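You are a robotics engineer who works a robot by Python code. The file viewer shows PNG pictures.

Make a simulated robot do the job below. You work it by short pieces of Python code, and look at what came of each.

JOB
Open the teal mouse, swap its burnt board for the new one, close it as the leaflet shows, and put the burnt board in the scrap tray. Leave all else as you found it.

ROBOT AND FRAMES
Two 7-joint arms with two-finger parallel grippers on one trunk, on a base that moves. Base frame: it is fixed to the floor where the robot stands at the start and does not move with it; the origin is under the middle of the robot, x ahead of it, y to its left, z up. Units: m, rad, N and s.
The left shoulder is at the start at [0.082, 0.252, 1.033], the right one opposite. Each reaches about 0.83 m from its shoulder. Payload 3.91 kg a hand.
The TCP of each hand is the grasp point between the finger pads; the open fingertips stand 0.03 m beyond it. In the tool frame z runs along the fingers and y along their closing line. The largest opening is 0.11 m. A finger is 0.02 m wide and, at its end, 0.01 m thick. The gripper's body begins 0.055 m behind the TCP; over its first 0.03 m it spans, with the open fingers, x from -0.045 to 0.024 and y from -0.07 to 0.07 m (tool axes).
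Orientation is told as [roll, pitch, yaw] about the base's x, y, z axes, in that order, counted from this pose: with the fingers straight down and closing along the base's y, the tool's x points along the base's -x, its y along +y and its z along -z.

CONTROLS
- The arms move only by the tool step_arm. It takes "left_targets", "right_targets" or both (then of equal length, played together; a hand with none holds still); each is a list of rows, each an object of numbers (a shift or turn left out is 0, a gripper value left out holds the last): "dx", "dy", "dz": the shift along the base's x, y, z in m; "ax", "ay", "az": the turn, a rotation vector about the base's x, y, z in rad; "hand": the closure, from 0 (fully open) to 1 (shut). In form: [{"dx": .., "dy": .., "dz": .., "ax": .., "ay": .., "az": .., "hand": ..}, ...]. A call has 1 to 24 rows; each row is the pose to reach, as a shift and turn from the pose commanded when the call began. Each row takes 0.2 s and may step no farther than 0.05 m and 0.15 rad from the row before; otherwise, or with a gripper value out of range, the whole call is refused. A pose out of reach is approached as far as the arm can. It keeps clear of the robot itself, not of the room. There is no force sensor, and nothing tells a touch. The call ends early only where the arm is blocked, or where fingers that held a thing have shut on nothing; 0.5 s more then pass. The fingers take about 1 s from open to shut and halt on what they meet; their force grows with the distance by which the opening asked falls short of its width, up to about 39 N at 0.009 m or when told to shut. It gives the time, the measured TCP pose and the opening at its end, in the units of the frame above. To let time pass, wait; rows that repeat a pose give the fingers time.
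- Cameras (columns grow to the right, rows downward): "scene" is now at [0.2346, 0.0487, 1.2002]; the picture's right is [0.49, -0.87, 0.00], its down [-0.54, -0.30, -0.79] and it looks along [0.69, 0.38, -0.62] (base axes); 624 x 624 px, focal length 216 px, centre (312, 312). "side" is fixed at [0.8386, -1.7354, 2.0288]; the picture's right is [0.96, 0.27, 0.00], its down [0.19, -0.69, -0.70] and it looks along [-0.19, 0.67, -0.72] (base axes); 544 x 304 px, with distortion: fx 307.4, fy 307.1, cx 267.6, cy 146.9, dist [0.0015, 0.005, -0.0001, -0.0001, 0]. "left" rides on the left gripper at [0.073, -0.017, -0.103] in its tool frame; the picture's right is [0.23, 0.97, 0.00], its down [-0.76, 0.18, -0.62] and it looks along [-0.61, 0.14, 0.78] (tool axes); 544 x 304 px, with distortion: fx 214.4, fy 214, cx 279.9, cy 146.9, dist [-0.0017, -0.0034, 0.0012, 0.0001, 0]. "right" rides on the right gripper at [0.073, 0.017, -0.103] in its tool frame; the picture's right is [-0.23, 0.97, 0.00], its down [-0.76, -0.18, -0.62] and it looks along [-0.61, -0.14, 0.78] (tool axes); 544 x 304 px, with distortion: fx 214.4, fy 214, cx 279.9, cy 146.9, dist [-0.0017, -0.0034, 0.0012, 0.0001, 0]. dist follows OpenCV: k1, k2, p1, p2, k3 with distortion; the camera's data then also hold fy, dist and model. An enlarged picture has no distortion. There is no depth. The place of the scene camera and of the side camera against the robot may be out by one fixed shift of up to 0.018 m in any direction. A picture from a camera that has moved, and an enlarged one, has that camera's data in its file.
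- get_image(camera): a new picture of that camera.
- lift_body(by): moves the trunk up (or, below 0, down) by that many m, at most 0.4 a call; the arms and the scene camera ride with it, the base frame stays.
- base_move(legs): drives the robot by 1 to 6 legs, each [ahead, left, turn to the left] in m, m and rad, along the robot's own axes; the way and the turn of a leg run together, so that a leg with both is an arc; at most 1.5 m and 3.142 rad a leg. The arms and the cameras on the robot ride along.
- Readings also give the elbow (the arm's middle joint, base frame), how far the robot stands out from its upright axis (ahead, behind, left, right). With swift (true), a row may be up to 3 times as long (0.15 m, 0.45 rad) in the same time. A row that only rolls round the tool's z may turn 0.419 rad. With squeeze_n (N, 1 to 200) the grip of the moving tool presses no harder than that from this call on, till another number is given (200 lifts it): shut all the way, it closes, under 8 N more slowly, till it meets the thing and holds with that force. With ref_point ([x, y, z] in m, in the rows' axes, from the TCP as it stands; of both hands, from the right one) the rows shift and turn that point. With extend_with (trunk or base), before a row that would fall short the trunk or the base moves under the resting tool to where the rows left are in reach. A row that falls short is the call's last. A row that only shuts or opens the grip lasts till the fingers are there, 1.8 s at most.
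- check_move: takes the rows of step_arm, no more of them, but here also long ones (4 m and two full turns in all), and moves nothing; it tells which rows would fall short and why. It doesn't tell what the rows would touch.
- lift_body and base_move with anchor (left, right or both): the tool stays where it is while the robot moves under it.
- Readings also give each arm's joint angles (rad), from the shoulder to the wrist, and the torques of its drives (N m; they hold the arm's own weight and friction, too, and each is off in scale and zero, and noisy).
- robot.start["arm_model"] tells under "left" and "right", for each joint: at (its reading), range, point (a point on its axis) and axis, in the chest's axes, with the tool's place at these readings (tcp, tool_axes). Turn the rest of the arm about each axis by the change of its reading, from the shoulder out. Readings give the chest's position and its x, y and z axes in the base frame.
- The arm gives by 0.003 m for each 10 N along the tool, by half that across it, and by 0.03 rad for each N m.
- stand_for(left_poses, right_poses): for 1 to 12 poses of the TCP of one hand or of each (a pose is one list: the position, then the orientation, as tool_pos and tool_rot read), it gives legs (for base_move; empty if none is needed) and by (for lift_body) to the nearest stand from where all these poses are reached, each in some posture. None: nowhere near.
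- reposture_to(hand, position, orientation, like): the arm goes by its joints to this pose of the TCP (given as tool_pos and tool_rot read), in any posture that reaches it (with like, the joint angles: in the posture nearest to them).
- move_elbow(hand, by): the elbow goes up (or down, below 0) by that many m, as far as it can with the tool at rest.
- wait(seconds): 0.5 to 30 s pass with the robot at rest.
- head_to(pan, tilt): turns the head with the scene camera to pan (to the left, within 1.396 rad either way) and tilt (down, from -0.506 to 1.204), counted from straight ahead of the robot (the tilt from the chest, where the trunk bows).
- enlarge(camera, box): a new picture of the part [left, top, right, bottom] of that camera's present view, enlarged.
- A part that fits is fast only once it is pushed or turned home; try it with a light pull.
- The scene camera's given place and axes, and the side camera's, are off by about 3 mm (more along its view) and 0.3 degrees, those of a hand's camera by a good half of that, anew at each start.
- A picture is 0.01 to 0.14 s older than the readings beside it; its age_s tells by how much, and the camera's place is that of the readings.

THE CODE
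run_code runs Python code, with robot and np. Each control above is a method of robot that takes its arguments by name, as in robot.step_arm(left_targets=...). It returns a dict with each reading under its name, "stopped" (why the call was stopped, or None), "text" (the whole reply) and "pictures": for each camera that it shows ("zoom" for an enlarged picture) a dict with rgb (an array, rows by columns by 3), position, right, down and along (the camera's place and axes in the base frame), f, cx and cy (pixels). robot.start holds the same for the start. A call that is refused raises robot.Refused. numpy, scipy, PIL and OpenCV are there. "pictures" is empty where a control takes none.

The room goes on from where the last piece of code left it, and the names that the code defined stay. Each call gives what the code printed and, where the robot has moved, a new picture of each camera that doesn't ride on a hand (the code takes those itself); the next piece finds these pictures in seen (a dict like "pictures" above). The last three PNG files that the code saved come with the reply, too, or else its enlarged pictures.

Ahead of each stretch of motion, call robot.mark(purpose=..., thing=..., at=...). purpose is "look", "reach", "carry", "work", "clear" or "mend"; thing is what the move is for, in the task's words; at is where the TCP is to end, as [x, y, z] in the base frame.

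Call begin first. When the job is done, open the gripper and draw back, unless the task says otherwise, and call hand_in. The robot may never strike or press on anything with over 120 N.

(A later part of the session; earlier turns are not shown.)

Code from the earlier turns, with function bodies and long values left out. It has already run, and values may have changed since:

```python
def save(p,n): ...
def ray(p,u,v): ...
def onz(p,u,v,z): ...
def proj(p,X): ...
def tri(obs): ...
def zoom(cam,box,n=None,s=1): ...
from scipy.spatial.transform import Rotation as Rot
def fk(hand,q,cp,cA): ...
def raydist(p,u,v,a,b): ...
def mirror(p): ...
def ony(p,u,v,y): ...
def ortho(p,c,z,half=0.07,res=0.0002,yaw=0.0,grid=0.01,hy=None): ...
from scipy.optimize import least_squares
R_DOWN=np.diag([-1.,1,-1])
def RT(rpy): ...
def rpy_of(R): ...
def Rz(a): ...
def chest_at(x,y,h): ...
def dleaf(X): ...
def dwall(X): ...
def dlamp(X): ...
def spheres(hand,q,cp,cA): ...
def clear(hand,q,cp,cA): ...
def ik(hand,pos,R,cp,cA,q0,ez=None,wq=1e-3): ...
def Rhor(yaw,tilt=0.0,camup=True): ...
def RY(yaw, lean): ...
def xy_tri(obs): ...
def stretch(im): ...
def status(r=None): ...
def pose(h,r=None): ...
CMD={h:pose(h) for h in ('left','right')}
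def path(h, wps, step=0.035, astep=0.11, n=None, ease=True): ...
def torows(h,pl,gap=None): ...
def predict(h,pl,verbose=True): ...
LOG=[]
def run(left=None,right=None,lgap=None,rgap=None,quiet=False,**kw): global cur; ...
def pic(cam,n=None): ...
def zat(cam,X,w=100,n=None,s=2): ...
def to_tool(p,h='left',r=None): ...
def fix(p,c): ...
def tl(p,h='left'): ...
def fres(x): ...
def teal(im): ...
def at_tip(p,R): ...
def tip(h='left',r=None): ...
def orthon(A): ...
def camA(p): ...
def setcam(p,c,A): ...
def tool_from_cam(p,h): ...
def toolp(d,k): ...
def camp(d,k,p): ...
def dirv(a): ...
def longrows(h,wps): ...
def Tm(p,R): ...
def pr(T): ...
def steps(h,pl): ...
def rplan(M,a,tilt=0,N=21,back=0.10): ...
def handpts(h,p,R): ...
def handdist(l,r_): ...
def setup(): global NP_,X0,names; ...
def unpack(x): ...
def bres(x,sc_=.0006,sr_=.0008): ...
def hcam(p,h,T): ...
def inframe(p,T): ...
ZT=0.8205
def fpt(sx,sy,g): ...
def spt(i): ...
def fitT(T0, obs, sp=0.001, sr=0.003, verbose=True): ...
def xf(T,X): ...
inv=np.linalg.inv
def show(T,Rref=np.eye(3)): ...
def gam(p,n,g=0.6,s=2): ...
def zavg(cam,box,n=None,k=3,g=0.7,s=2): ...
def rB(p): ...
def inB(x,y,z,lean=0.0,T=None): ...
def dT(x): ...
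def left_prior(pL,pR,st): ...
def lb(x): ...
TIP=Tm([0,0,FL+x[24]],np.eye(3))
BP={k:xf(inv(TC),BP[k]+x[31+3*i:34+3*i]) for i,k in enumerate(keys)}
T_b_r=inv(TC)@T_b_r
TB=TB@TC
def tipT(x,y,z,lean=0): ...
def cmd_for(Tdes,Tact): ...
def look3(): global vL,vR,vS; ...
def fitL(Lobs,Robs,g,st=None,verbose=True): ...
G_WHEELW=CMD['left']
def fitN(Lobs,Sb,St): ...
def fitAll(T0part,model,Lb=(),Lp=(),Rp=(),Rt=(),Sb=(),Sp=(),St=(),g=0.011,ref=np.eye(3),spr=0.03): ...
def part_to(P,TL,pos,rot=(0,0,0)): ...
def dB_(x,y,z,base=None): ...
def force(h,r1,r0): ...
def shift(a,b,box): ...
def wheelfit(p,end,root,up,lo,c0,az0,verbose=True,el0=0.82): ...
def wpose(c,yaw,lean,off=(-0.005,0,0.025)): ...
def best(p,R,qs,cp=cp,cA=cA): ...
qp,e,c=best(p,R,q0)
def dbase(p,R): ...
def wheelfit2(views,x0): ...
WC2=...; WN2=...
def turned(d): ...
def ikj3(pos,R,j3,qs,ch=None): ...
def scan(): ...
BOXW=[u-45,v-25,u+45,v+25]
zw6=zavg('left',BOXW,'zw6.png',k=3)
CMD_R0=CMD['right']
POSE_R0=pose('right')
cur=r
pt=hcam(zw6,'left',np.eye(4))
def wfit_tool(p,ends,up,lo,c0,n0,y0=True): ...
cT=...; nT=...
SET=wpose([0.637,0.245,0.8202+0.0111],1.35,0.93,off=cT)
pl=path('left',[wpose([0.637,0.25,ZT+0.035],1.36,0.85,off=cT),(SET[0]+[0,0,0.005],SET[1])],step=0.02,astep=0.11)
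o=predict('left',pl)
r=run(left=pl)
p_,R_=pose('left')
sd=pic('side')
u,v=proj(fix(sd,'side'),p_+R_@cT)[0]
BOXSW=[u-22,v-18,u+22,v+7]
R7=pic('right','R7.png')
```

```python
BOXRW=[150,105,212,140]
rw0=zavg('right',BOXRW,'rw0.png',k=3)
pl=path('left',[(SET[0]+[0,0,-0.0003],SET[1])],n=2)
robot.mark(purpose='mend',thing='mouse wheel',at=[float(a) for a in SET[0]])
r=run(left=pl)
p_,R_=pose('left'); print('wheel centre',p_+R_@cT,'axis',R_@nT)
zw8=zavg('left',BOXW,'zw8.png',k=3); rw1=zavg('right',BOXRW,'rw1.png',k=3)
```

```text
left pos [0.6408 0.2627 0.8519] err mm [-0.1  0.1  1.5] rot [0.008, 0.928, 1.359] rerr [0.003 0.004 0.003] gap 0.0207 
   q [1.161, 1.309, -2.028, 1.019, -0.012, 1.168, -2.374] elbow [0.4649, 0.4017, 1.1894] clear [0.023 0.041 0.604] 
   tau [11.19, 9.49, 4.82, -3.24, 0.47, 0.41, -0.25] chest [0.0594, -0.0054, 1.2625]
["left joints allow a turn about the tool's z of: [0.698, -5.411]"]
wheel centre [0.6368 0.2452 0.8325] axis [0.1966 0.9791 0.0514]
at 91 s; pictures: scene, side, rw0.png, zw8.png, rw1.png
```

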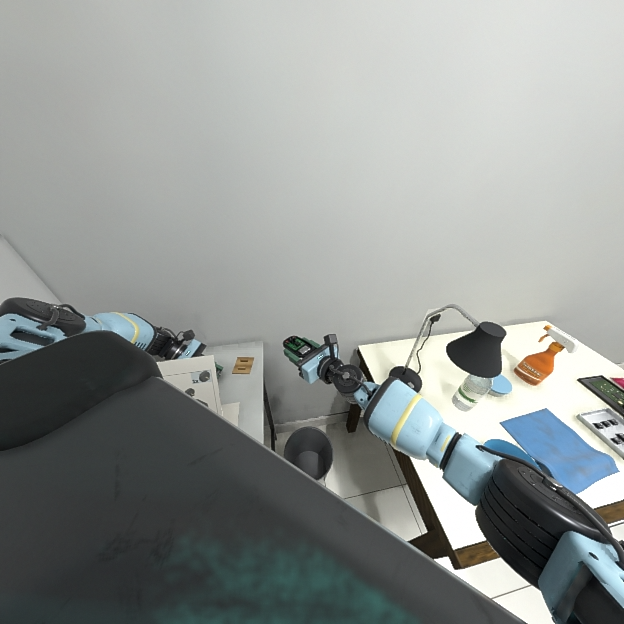

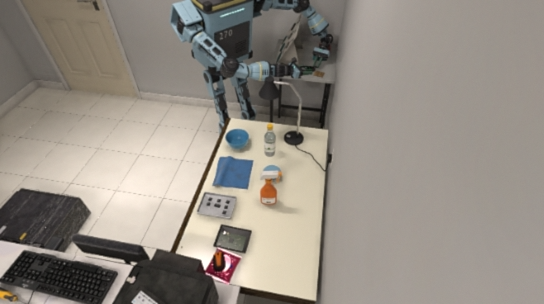

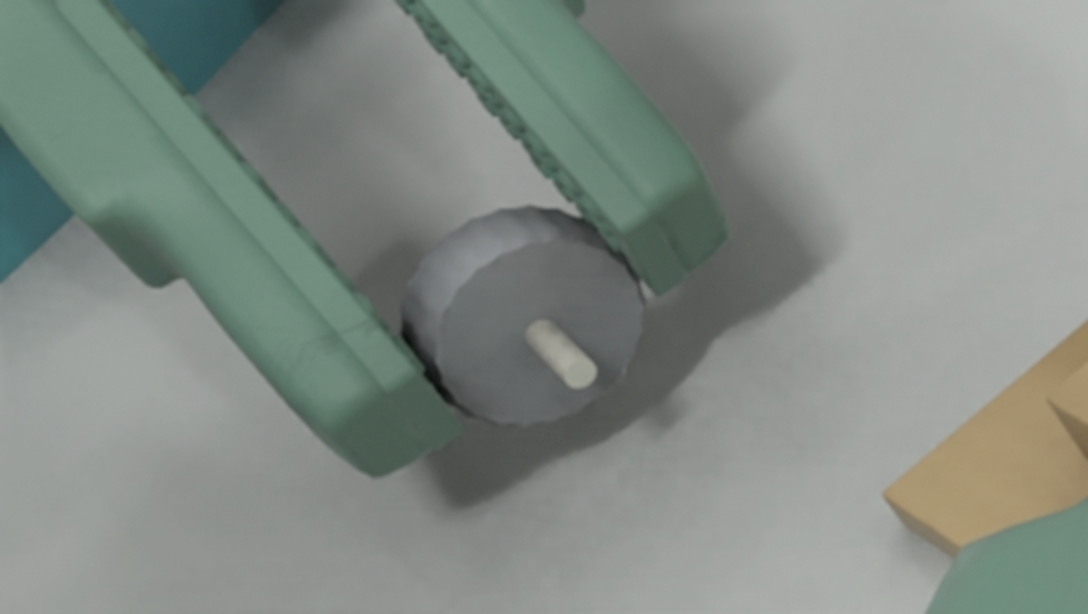

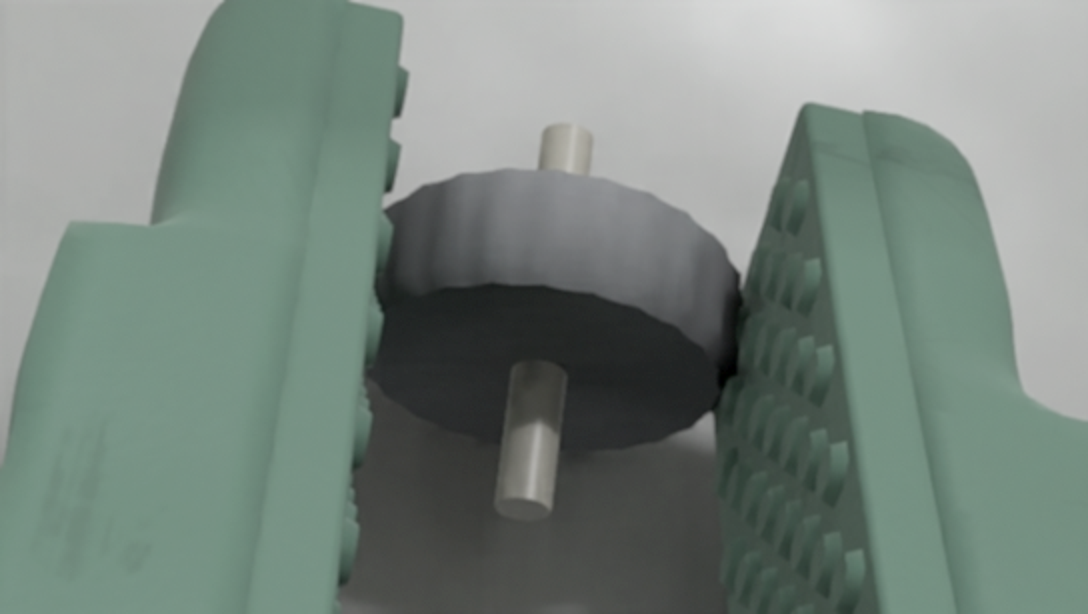

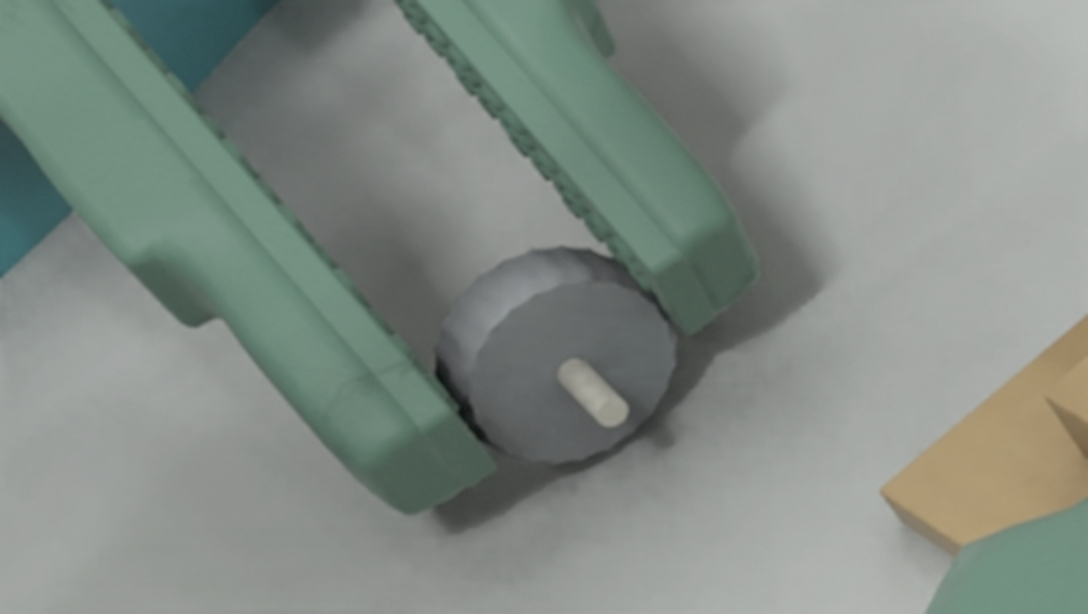

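```python
robot.mark(purpose='mend',thing='mouse wheel',at=[float(a) for a in SET[0]])
r=run(left=[CMD['left']],lgap=0.029)
zw9=zavg('left',BOXW,'zw9.png',k=3); rw2=zavg('right',BOXRW,'rw2.png',k=3)
```

```text
left pos [0.6408 0.2628 0.852 ] err mm [-0.1  0.2  1.6] rot [0.008, 0.929, 1.358] rerr [0.002 0.004 0.002] gap 0.0291 
   q [1.159, 1.309, -2.028, 1.019, -0.01, 1.168, -2.374] elbow [0.4649, 0.4017, 1.1894] clear [0.022 0.041 0.604] 
   tau [10.99, 9.19, 4.62, -3.11, 0.42, 0.38, -0.22] chest [0.0594, -0.0054, 1.2625]
["left joints allow a turn about the tool's z of: [0.698, -5.411]"]
at 92 s; pictures: scene, side, zw9.png, rw2.png
```

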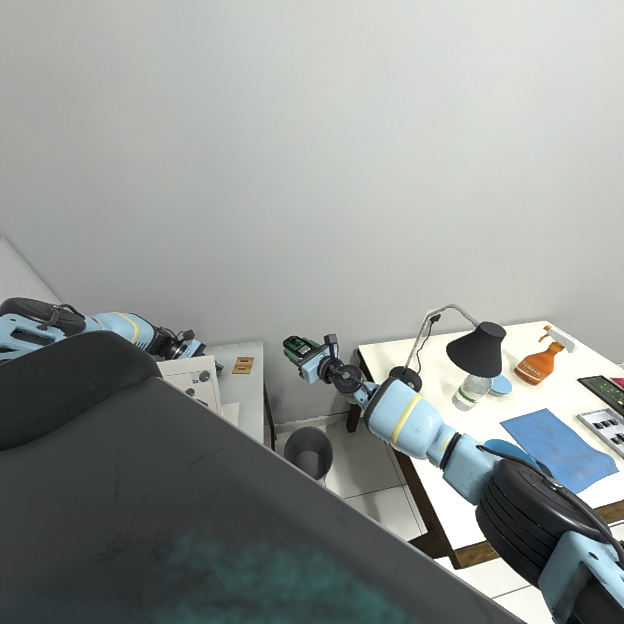

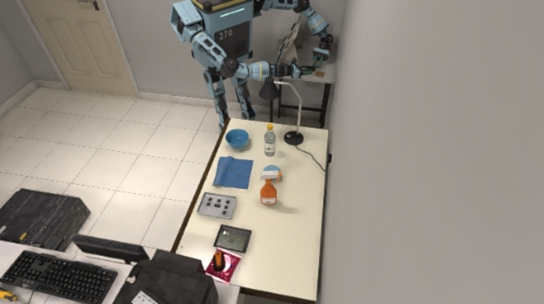

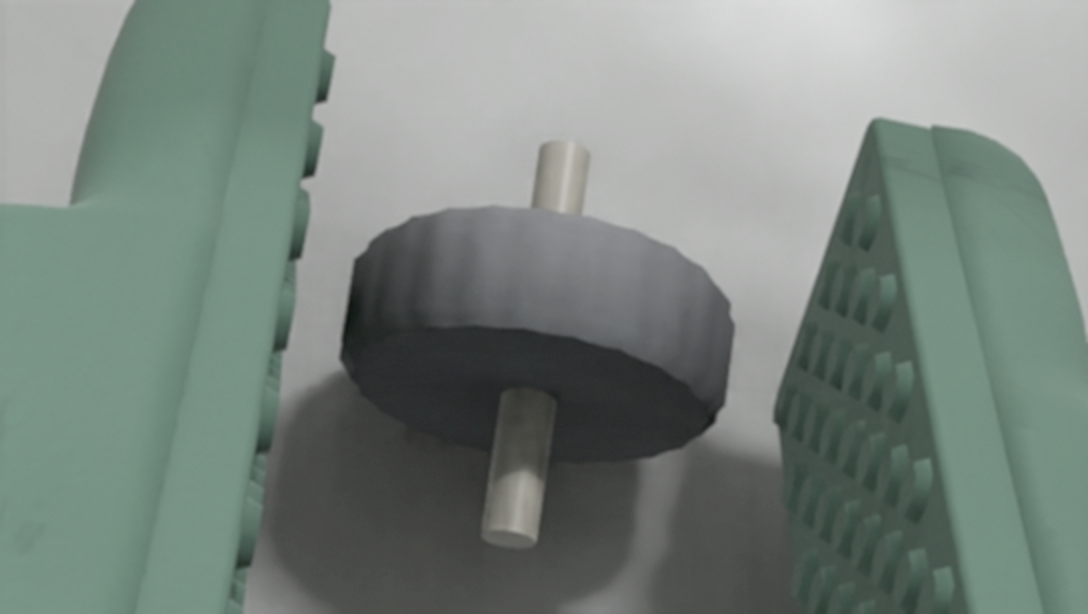

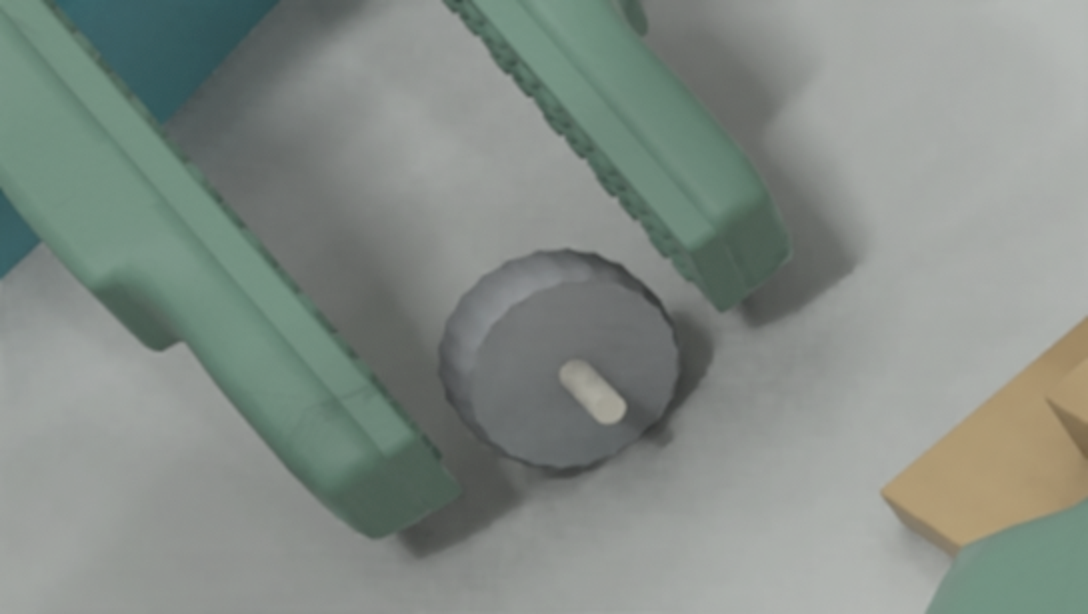

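```python
p_,R_=pose('left')
WC3,WN3=wfit_tool(fix(zw9,'left'),[(1,509,539),(-1,564,149)],[(400,330),(500,325),(600,345),(680,385),(712,420),(600,462),(400,417)],[(500,205),(410,219),(600,221),(700,265)],p_+R_@cT,R_@nT)
print(WC3,WN3,proj(fix(rw2,'right'),WC3-WN3*0.0117)*2)
yawF=np.arctan2(WN3[1],WN3[0])-np.pi/2
FACE=wpose(WC3,yawF,0.08,off=(0,0,0.035))
p0,R0=CMD['left']
pl=path('left',[(p0+[0.001,0.005,0.024],RY(1.35,0.88)),at_tip(WC3+[0,0.003,0.036],RY(0.6,0.4)),(FACE[0]-FACE[1][:,2]*0.012,FACE[1])],step=0.018,astep=0.125)
o=predict('left',pl); print(o[:,0].round(3))
print([round(min((p+R@np.array([sx*0.01,sy*0.022,0.03]))[2] for sx in (-1,1) for sy in (-1,1))-ZT,3) for p,R in pl])
assert o[:,0].min()>0.015 and len(pl)<=24
robot.mark(purpose='mend',thing='mouse wheel',at=[float(a) for a in FACE[0]])
n=len(pl); r=run(left=pl,lgap=[0.029]*6+[0.019]*(n-6))
zw10=zavg('left',[BOXW[0],BOXW[1]-14,BOXW[2],BOXW[3]-14],'zw10.png',k=3); rw3=zavg('right',BOXRW,'rw3.png',k=3)
```

```text
[-1.6 -1.8  0.   1.8  0.1  1.6  0.7 -2.6 -2.2  1.5 -1.   1.4 -1.7  0.8
 -0.6  0.5  2.9  0.4]
[0.6373 0.2481 0.833 ] [ 0.2042  0.9776 -0.0505] [[557.8982 382.0595]]
left rows 18 min clear [0.028 0.016 0.543] err 0.0 q end [ 1.62  1.4  -2.08  1.63 -1.57  1.05 -2.53] elbow [0.464 0.416 1.239]
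[0.028 0.036 0.044 0.051 0.057 0.062 0.067 0.071 0.074 0.077 0.076 0.075
 0.071 0.068 0.063 0.058 0.052 0.049]
[np.float64(0.014), np.float64(0.027), np.float64(0.031), np.float64(0.035), np.float64(0.037), np.float64(0.04), np.float64(0.042), np.float64(0.043), np.float64(0.044), np.float64(0.045), np.float64(0.044), np.float64(0.043), np.float64(0.041), np.float64(0.039), np.float64(0.037), np.float64(0.034), np.float64(0.031), np.float64(0.029)]
left pos [0.6402 0.2474 0.8799] err mm [-0.8  0.   0.1] rot [0.0, 0.077, -0.203] rerr [-0.001 -0.003  0.003] gap 0.02 
   q [1.634, 1.4, -2.096, 1.641, -1.576, 1.051, -2.522] elbow [0.4601, 0.4169, 1.2384] clear [0.048 0.078 0.542] 
   tau [13.66, 0.24, 7.56, -1.66, 0.13, 0.07, -0.16] chest [0.0595, -0.0055, 1.2624]
["left joints allow a turn about the tool's z of: [0.349, -5.411]"]
at 96 s; pictures: scene, side, zw10.png, rw3.png
```

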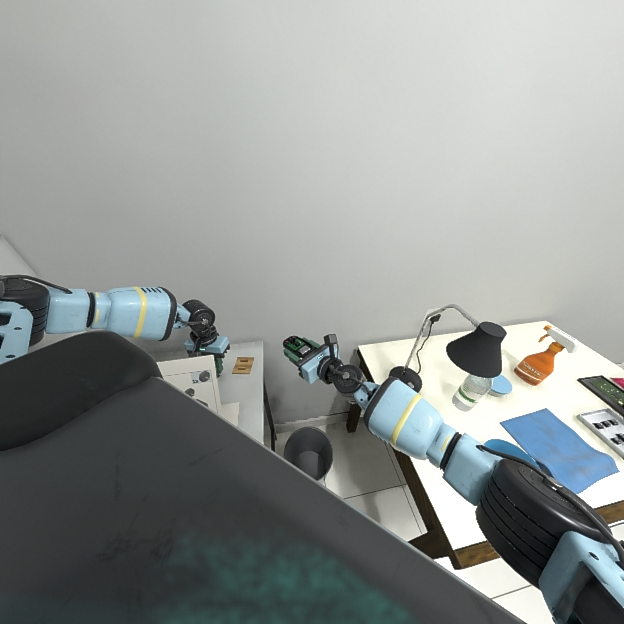

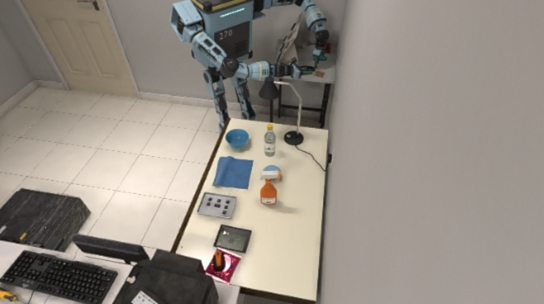

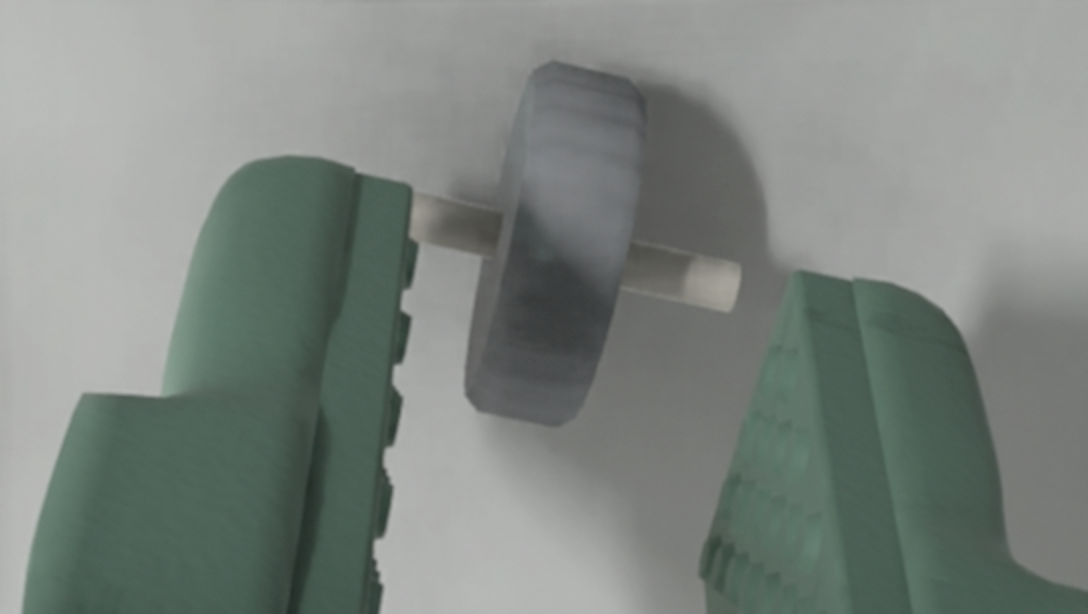

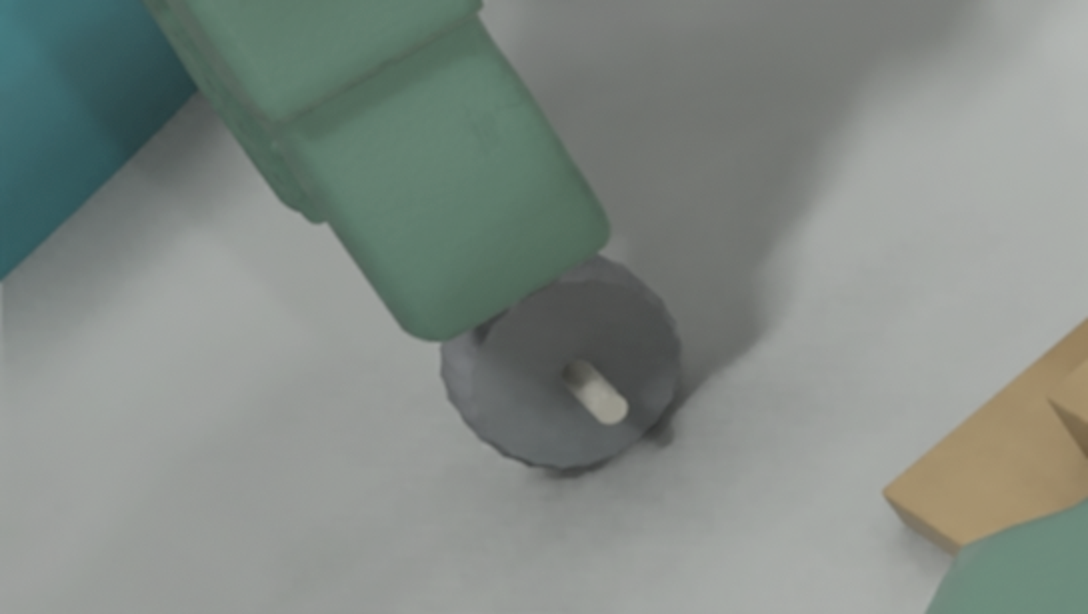

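```python
pt=hcam(zw10,'left',np.eye(4)); p_,R_=pose('left'); print('prior',R_.T@(WC3-p_)*1000)
cF,nF=wfit_tool(pt,[(1,735,287)],[(630,78),(647,105),(640,180),(620,285),(595,370),(557,426)],[(553,62),(530,85),(465,390),(478,410),(483,255)],R_.T@(WC3-p_),np.array([0,1.,0]))
print(cF*1000,nF,proj(pt,[cF-nF*0.008,cF+nF*0.006])*2)
pr=fix(rw3,'right'); print(proj(pr,[p_+R_@(cF-nF*0.0117)]+[p_+R_@np.array([sx*0.009,-0.0185,0.03]) for sx in (1,-1)])*2)
```

```text
prior [-0.6114  0.1253 47.0094]
[-1.  -0.3 -5.1  1.4  1.   0.7  1.5 -4.  -5.   1.8  0.6 -4.3 -0.4  0.6
 -0.9  0.3]
[-0.0388 -0.7747 47.2693] [-0.0068  1.     -0.0005] [[428.456  218.1279]
 [646.2757 267.0102]]
[[561.6971 395.9814]
 [411.5917 339.2323]
 [582.5495 237.3156]]
at 96 s; pictures: none, as the robot has not moved
```

```python
WC4=p_+R_@cF
FACE=wpose(WC4,yawF,0.08,off=(0,0,0.0352))
robot.mark(purpose='mend',thing='mouse wheel',at=[float(a) for a in FACE[0]])
r=run(left=path('left',[FACE],n=3),lgap=0.016)
BOXW2=[BOXW[0],BOXW[1]-8,BOXW[2],BOXW[3]-8]
zw11=zavg('left',BOXW2,'zw11.png',k=3); rw4=zavg('right',BOXRW,'rw4.png',k=3)
p_,R_=pose('left'); print('prior',R_.T@(WC4-p_)*1000)
```

```text
left pos [0.6388 0.2466 0.8689] err mm [-0.5 -0.2  1. ] rot [0.0, 0.077, -0.203] rerr [-0.001 -0.003  0.003] gap 0.0159 
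   q [1.607, 1.382, -2.103, 1.625, -1.574, 1.018, -2.519] elbow [0.4661, 0.4121, 1.2338] clear [0.045 0.079 0.543] 
   tau [12.86, 1.08, 7.2, -1.63, 0.07, -0.05, -0.21] chest [0.0595, -0.0055, 1.2623]
["left joints allow a turn about the tool's z of: [0.349, -5.411]"]
prior [-0.399   0.2911 36.2088]
at 97 s; pictures: scene, side, zw11.png, rw4.png
```

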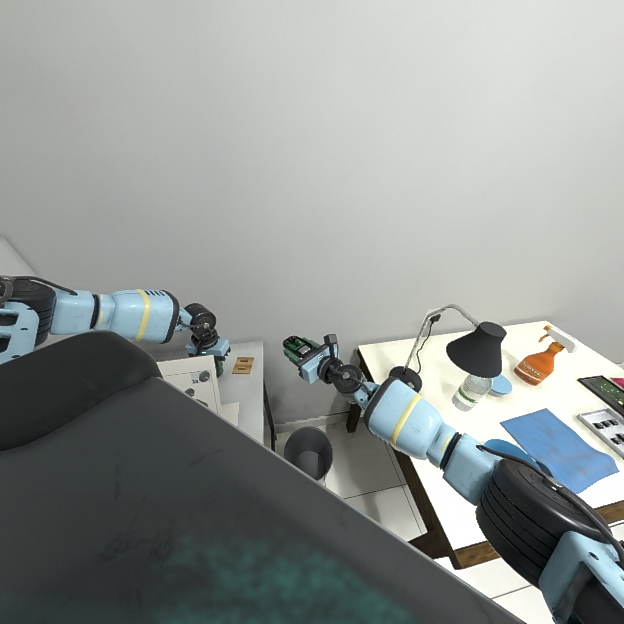

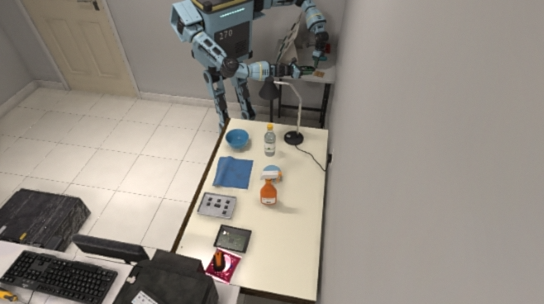

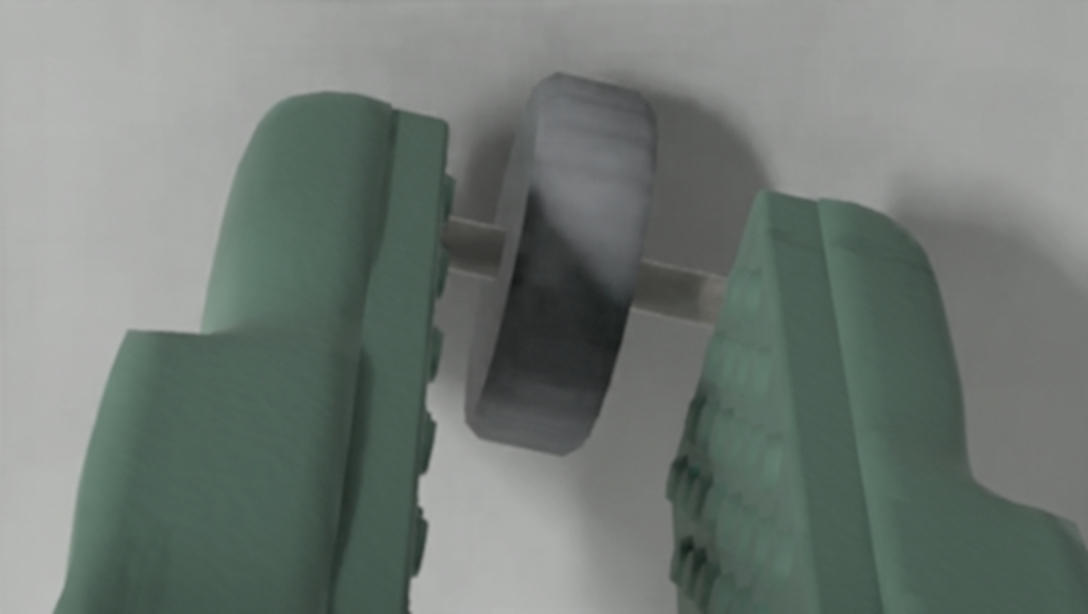

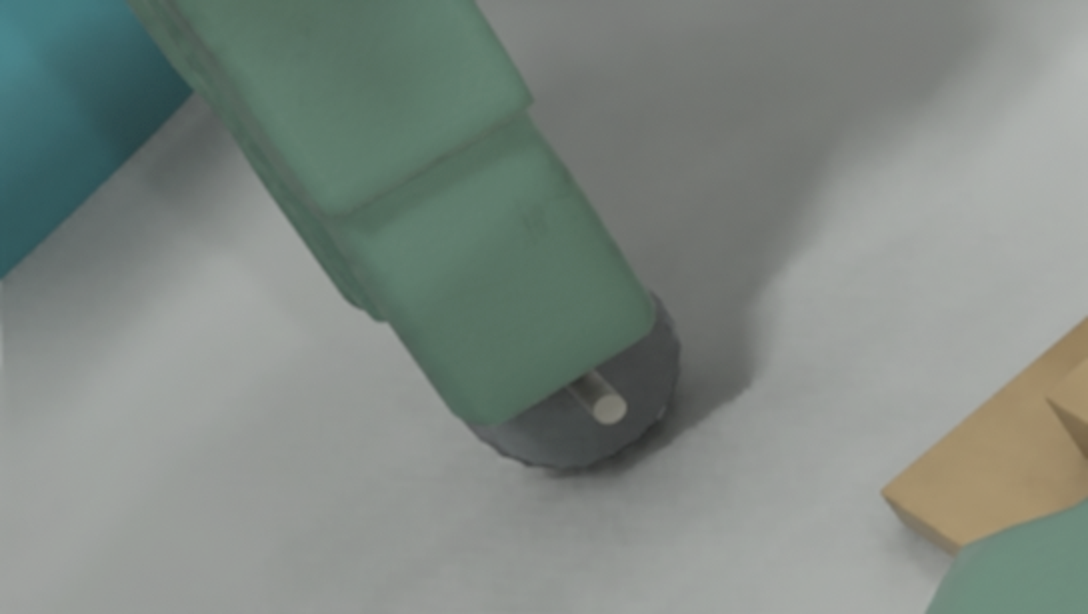

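```python
P_=(FACE[0]+FACE[1][:,2]*0.0011,FACE[1])
robot.mark(purpose='mend',thing='mouse wheel',at=[float(a) for a in P_[0]])
r=run(left=[P_,P_],lgap=[0.016,0.0],squeeze_n=25)
zw12=zavg('left',BOXW2,'zw12.png',k=3); rw5=zavg('right',BOXRW,'rw5.png',k=3)
p_,R_=pose('left'); print('prior',R_.T@(WC4-p_)*1000)
```

```text
left pos [0.638  0.2466 0.8669] err mm [-1.2 -0.2  0.1] rot [0.0, 0.077, -0.203] rerr [-0.001 -0.003  0.003] gap 0.0061 
   q [1.604, 1.382, -2.103, 1.627, -1.574, 1.014, -2.519] elbow [0.4661, 0.4121, 1.2338] clear [0.044 0.08  0.543] 
   tau [13.03, 0.82, 7.28, -1.64, 0.06, 0.02, -0.2] chest [0.0595, -0.0055, 1.2624]
["left joints allow a turn about the tool's z of: [0.349, -5.411]"]
prior [-1.0264  0.4524 34.1544]
at 98 s; pictures: scene, side, zw12.png, rw5.png
```

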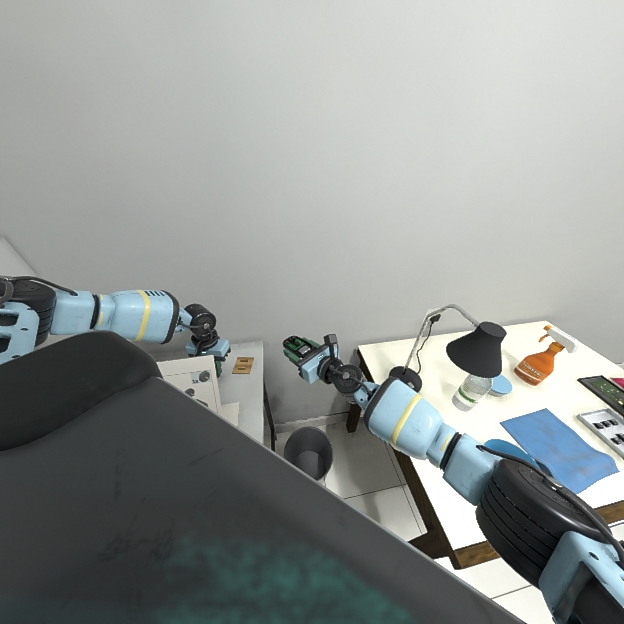

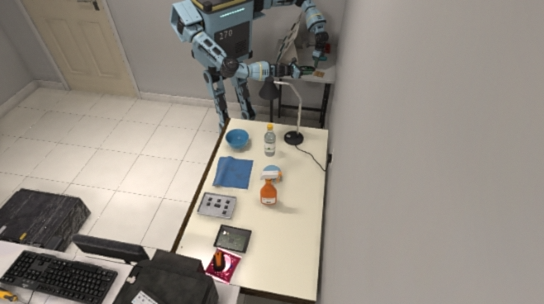

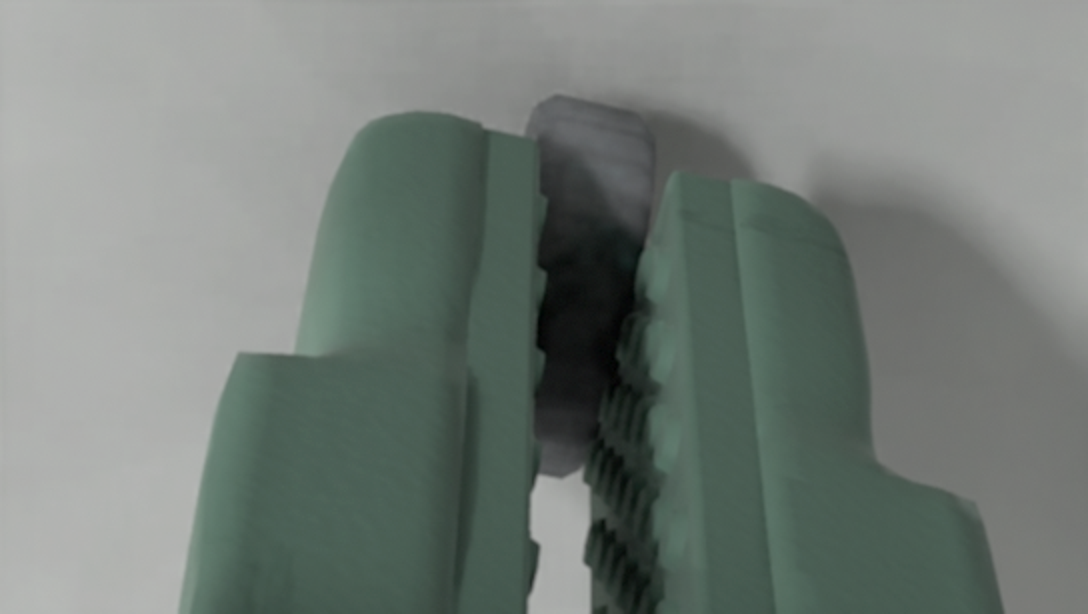

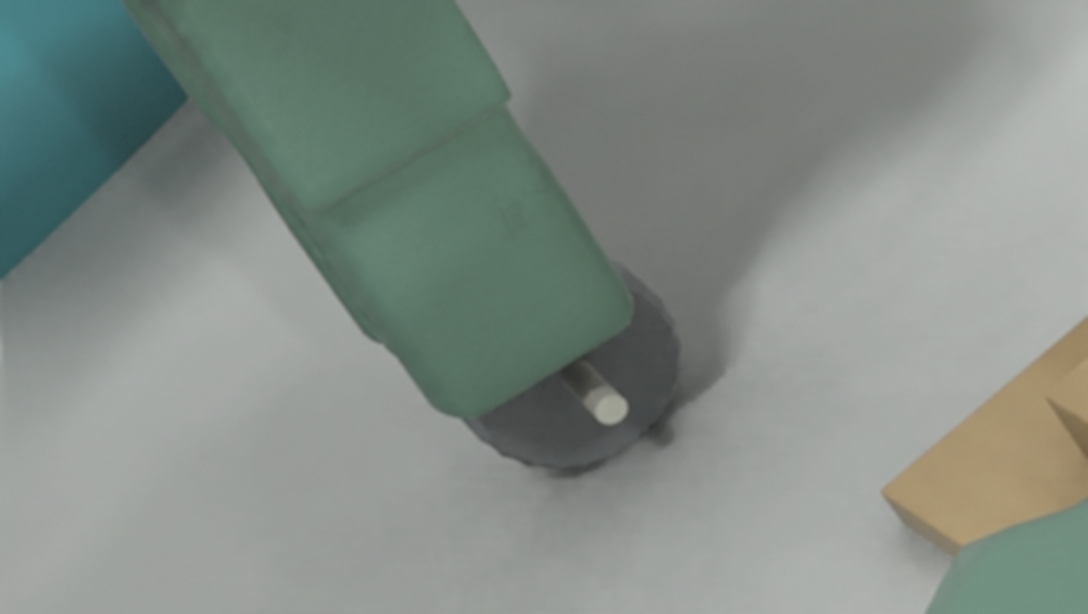

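```python
cW=np.array([-0.0008,0,0.0342])
HOV=inB(24,0,25.3+40)
p0,R0=CMD['left']
pl=path('left',[(p0+[0,0,0.035],None),(np.array([0.632,0.225,0.99]),RY(0.4,0.14)),HOV],step=0.04,astep=0.125)
o=predict('left',pl); print(o[:,0].round(3),min(handdist(a,CMD['right']) for a in pl),handdist(HOV,CMD_R0))
assert o[:,0].min()>0.015 and len(pl)<=24
robot.mark(purpose='carry',thing='mouse wheel',at=[float(a) for a in G_WHEELW[0]])
r=run(left=pl)
zw13=zavg('left',BOXW2,'zw13.png',k=2)
```

```text
left rows 12 min clear [0.05  0.075 0.46 ] err 0.0 q end [ 1.91  1.5  -1.87  1.9  -1.39  1.42 -1.22] elbow [0.444 0.437 1.263]
[0.05  0.058 0.061 0.056 0.056 0.058 0.064 0.071 0.081 0.085 0.078 0.075] 0.11953556192464505 0.049255347566356966
left pos [0.614  0.1679 1.0524] err mm [-1.5  0.2  0.1] rot [0.005, 0.201, 0.956] rerr [0.003 0.001 0.   ] gap 0.0061 
   q [1.829, 1.501, -1.777, 1.895, -1.393, 1.436, -1.22] elbow [0.4448, 0.4374, 1.258] clear [0.076 0.092 0.461] 
   tau [11.78, -1.79, 8.88, -1.18, 0.09, -0.05, -0.2] chest [0.0595, -0.0054, 1.2624]
["left joints allow a turn about the tool's z of: [1.745, -4.189]"]
at 101 s; pictures: scene, side, zw13.png
```

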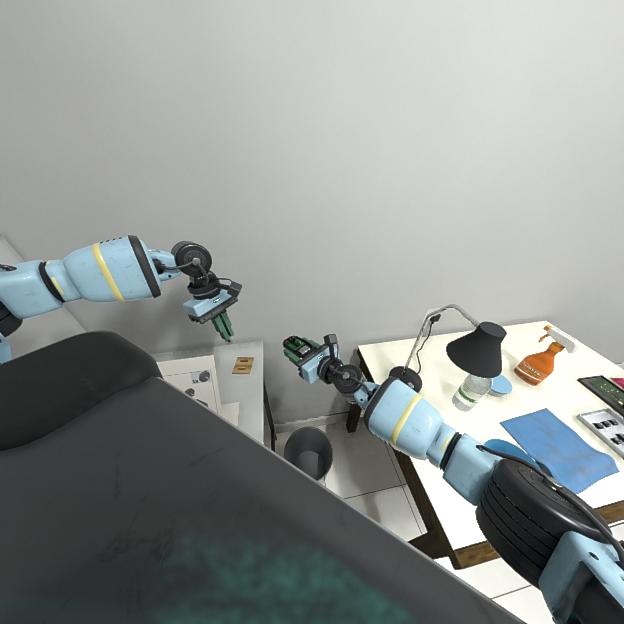

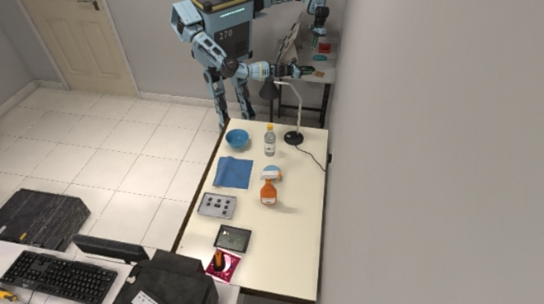

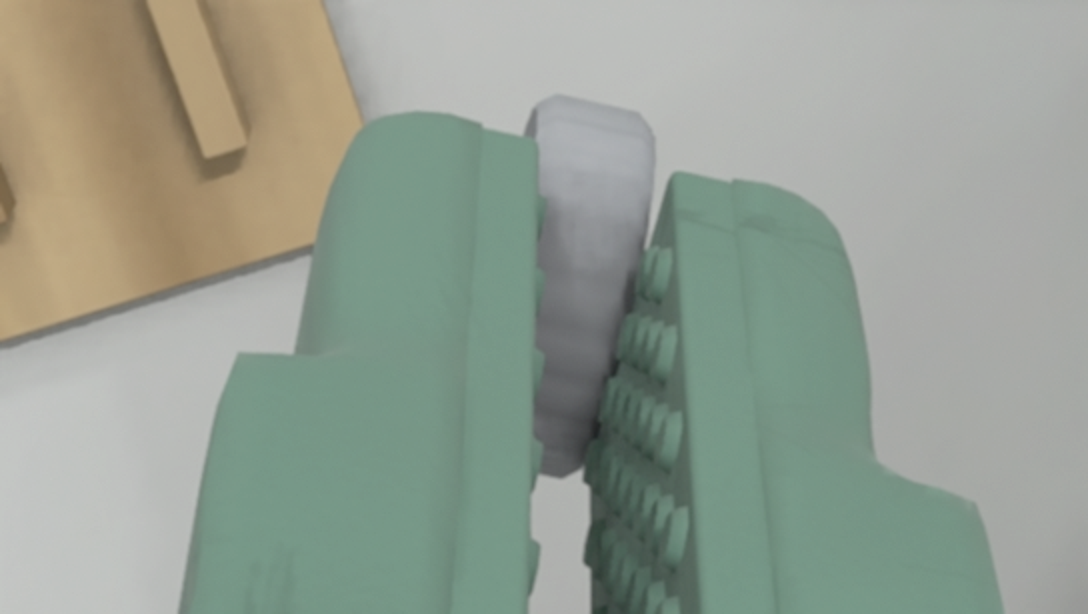

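```python
robot.mark(purpose='carry',thing='mouse wheel',at=[float(a) for a in G_WHEELW[0]])
r=robot.base_move(legs=[[0,0,0.296]],anchor='left'); cur=r; LOG.append({k:v for k,v in r.items() if k!='pictures'})
print(r['text'],r['stopped']); CMD['left']=pose('left'); CMD['right']=pose('right')
print(POSE_R0[0],CMD_R0[0],pose('right')[0],Rot.from_matrix(pose('right')[1]@POSE_R0[1].T).as_rotvec())
print({k:(v*1000).round(1) for k,v in BP.items()})
TB_old=TB.copy(); TBn=Tm(*pose('right'))@inv(T_b_r); print(show(inv(TB_old)@TBn,np.eye(3)))
print('tip',show(inv(TBn)@Tm(*pose('left'))@TIP,R_DOWN))
BOXL=[200,30,360,120]; BOXR=[190,0,370,101]
look3()
```

```text
time: 103.8
left_tool_pos: [0.6156, 0.1684, 1.0527]
left_tool_rot: [0.007, 0.203, 0.959]
left_finger_gap: 0.0061
left_joint angles: [1.785, 0.997, -1.758, 1.6, -1.325, 1.41, -1.318]
left_joint torques: [23.27, -0.65, 9.27, -1.9, 0.17, -0.04, -0.24]
left_elbow: [0.4224, 0.4167, 1.2706]
right_tool_pos: [0.5859, 0.1253, 0.9618]
right_tool_rot: [0.027, 1.37, -2.167]
right_finger_gap: 0.0592
right_joint angles: [1.096, -0.171, -1.553, 1.016, -0.981, 0.002, -1.171]
right_joint torques: [14.12, -8.07, 6.39, 8.39, -0.1, -0.24, 0.05]
right_elbow: [0.2816, -0.2522, 1.0782]
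trunk travel left (down, up): [-0.513, 0.001]
robot x, y, heading: [0.0697, -0.0133, -0.298]
stands out: [0.533, 0.28, 0.586, 0.316]
chest position: [0.0583, -0.0094, 1.261]
chest axes: [[0.949, -0.289, -0.1256], [0.2913, 0.9566, 0.0001], [0.1202, -0.0367, 0.9921]]
head pan, tilt: [0.508, 0.668] None
[0.587  0.1267 0.9625] [0.5866 0.1261 0.9619] [0.5859 0.1253 0.9618] [-0.0009  0.0004 -0.004 ]
{'axle L': array([24.7, 12.3, 21.1]), 'axle R': array([ 24.8, -12.2,  21.1]), 'cube rl': array([-3.9,  6.3, 17.6]), 'cube rr': array([-3.6, -5.3, 17.2]), 'cube fl': array([ 9.2,  6.3, 18. ]), 'cube fr': array([ 9.6, -5.4, 17.6]), 'cube rl b': array([-4.2,  6.2,  8.8]), 'cube rr b': array([-3.8, -5.5,  8.6]), 'board rl': array([-7.4, 19.5,  8.4]), 'board rr': array([ -6.9, -18.5,   8.2]), 'pin L': array([ 3.2, 13.4, 13.2]), 'pin R': array([  3.2, -13.6,  13.3]), 'red L': array([36.8, 14. , 14.8]), 'fork L rear top': array([22. ,  6.7, 23.8]), 'fork L front top': array([29.1,  6.6, 24. ]), 'bat rl': array([-36.2,  14. ,   7. ]), 'bat rr': array([-36.2, -14.1,   6.9]), 'rf R': array([ 22.1, -30.8,   6.3]), 'rf L': array([22.6, 30.3,  5.8]), 'bat fl': array([-15.6,  14.5,   7.6]), 'bat fr': array([-14.8, -14.4,   7. ]), 'fork Lf': array([29.5,  5.4, 23.9]), 'fork Rf': array([29.6, -5.2, 23.9]), 'fork Lr': array([21.,  5., 24.]), 'fork Rr': array([20.8, -5.5, 24.3])}
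pos mm [-0.67 -0.57 -0.12] rot mrad [ 2.2 -2.   1.1]
tip pos mm [25.39  1.09 65.86] rot mrad [1.1 2.3 2.7]
at 104 s; pictures: scene, side, a.png, b.png, c.png
```

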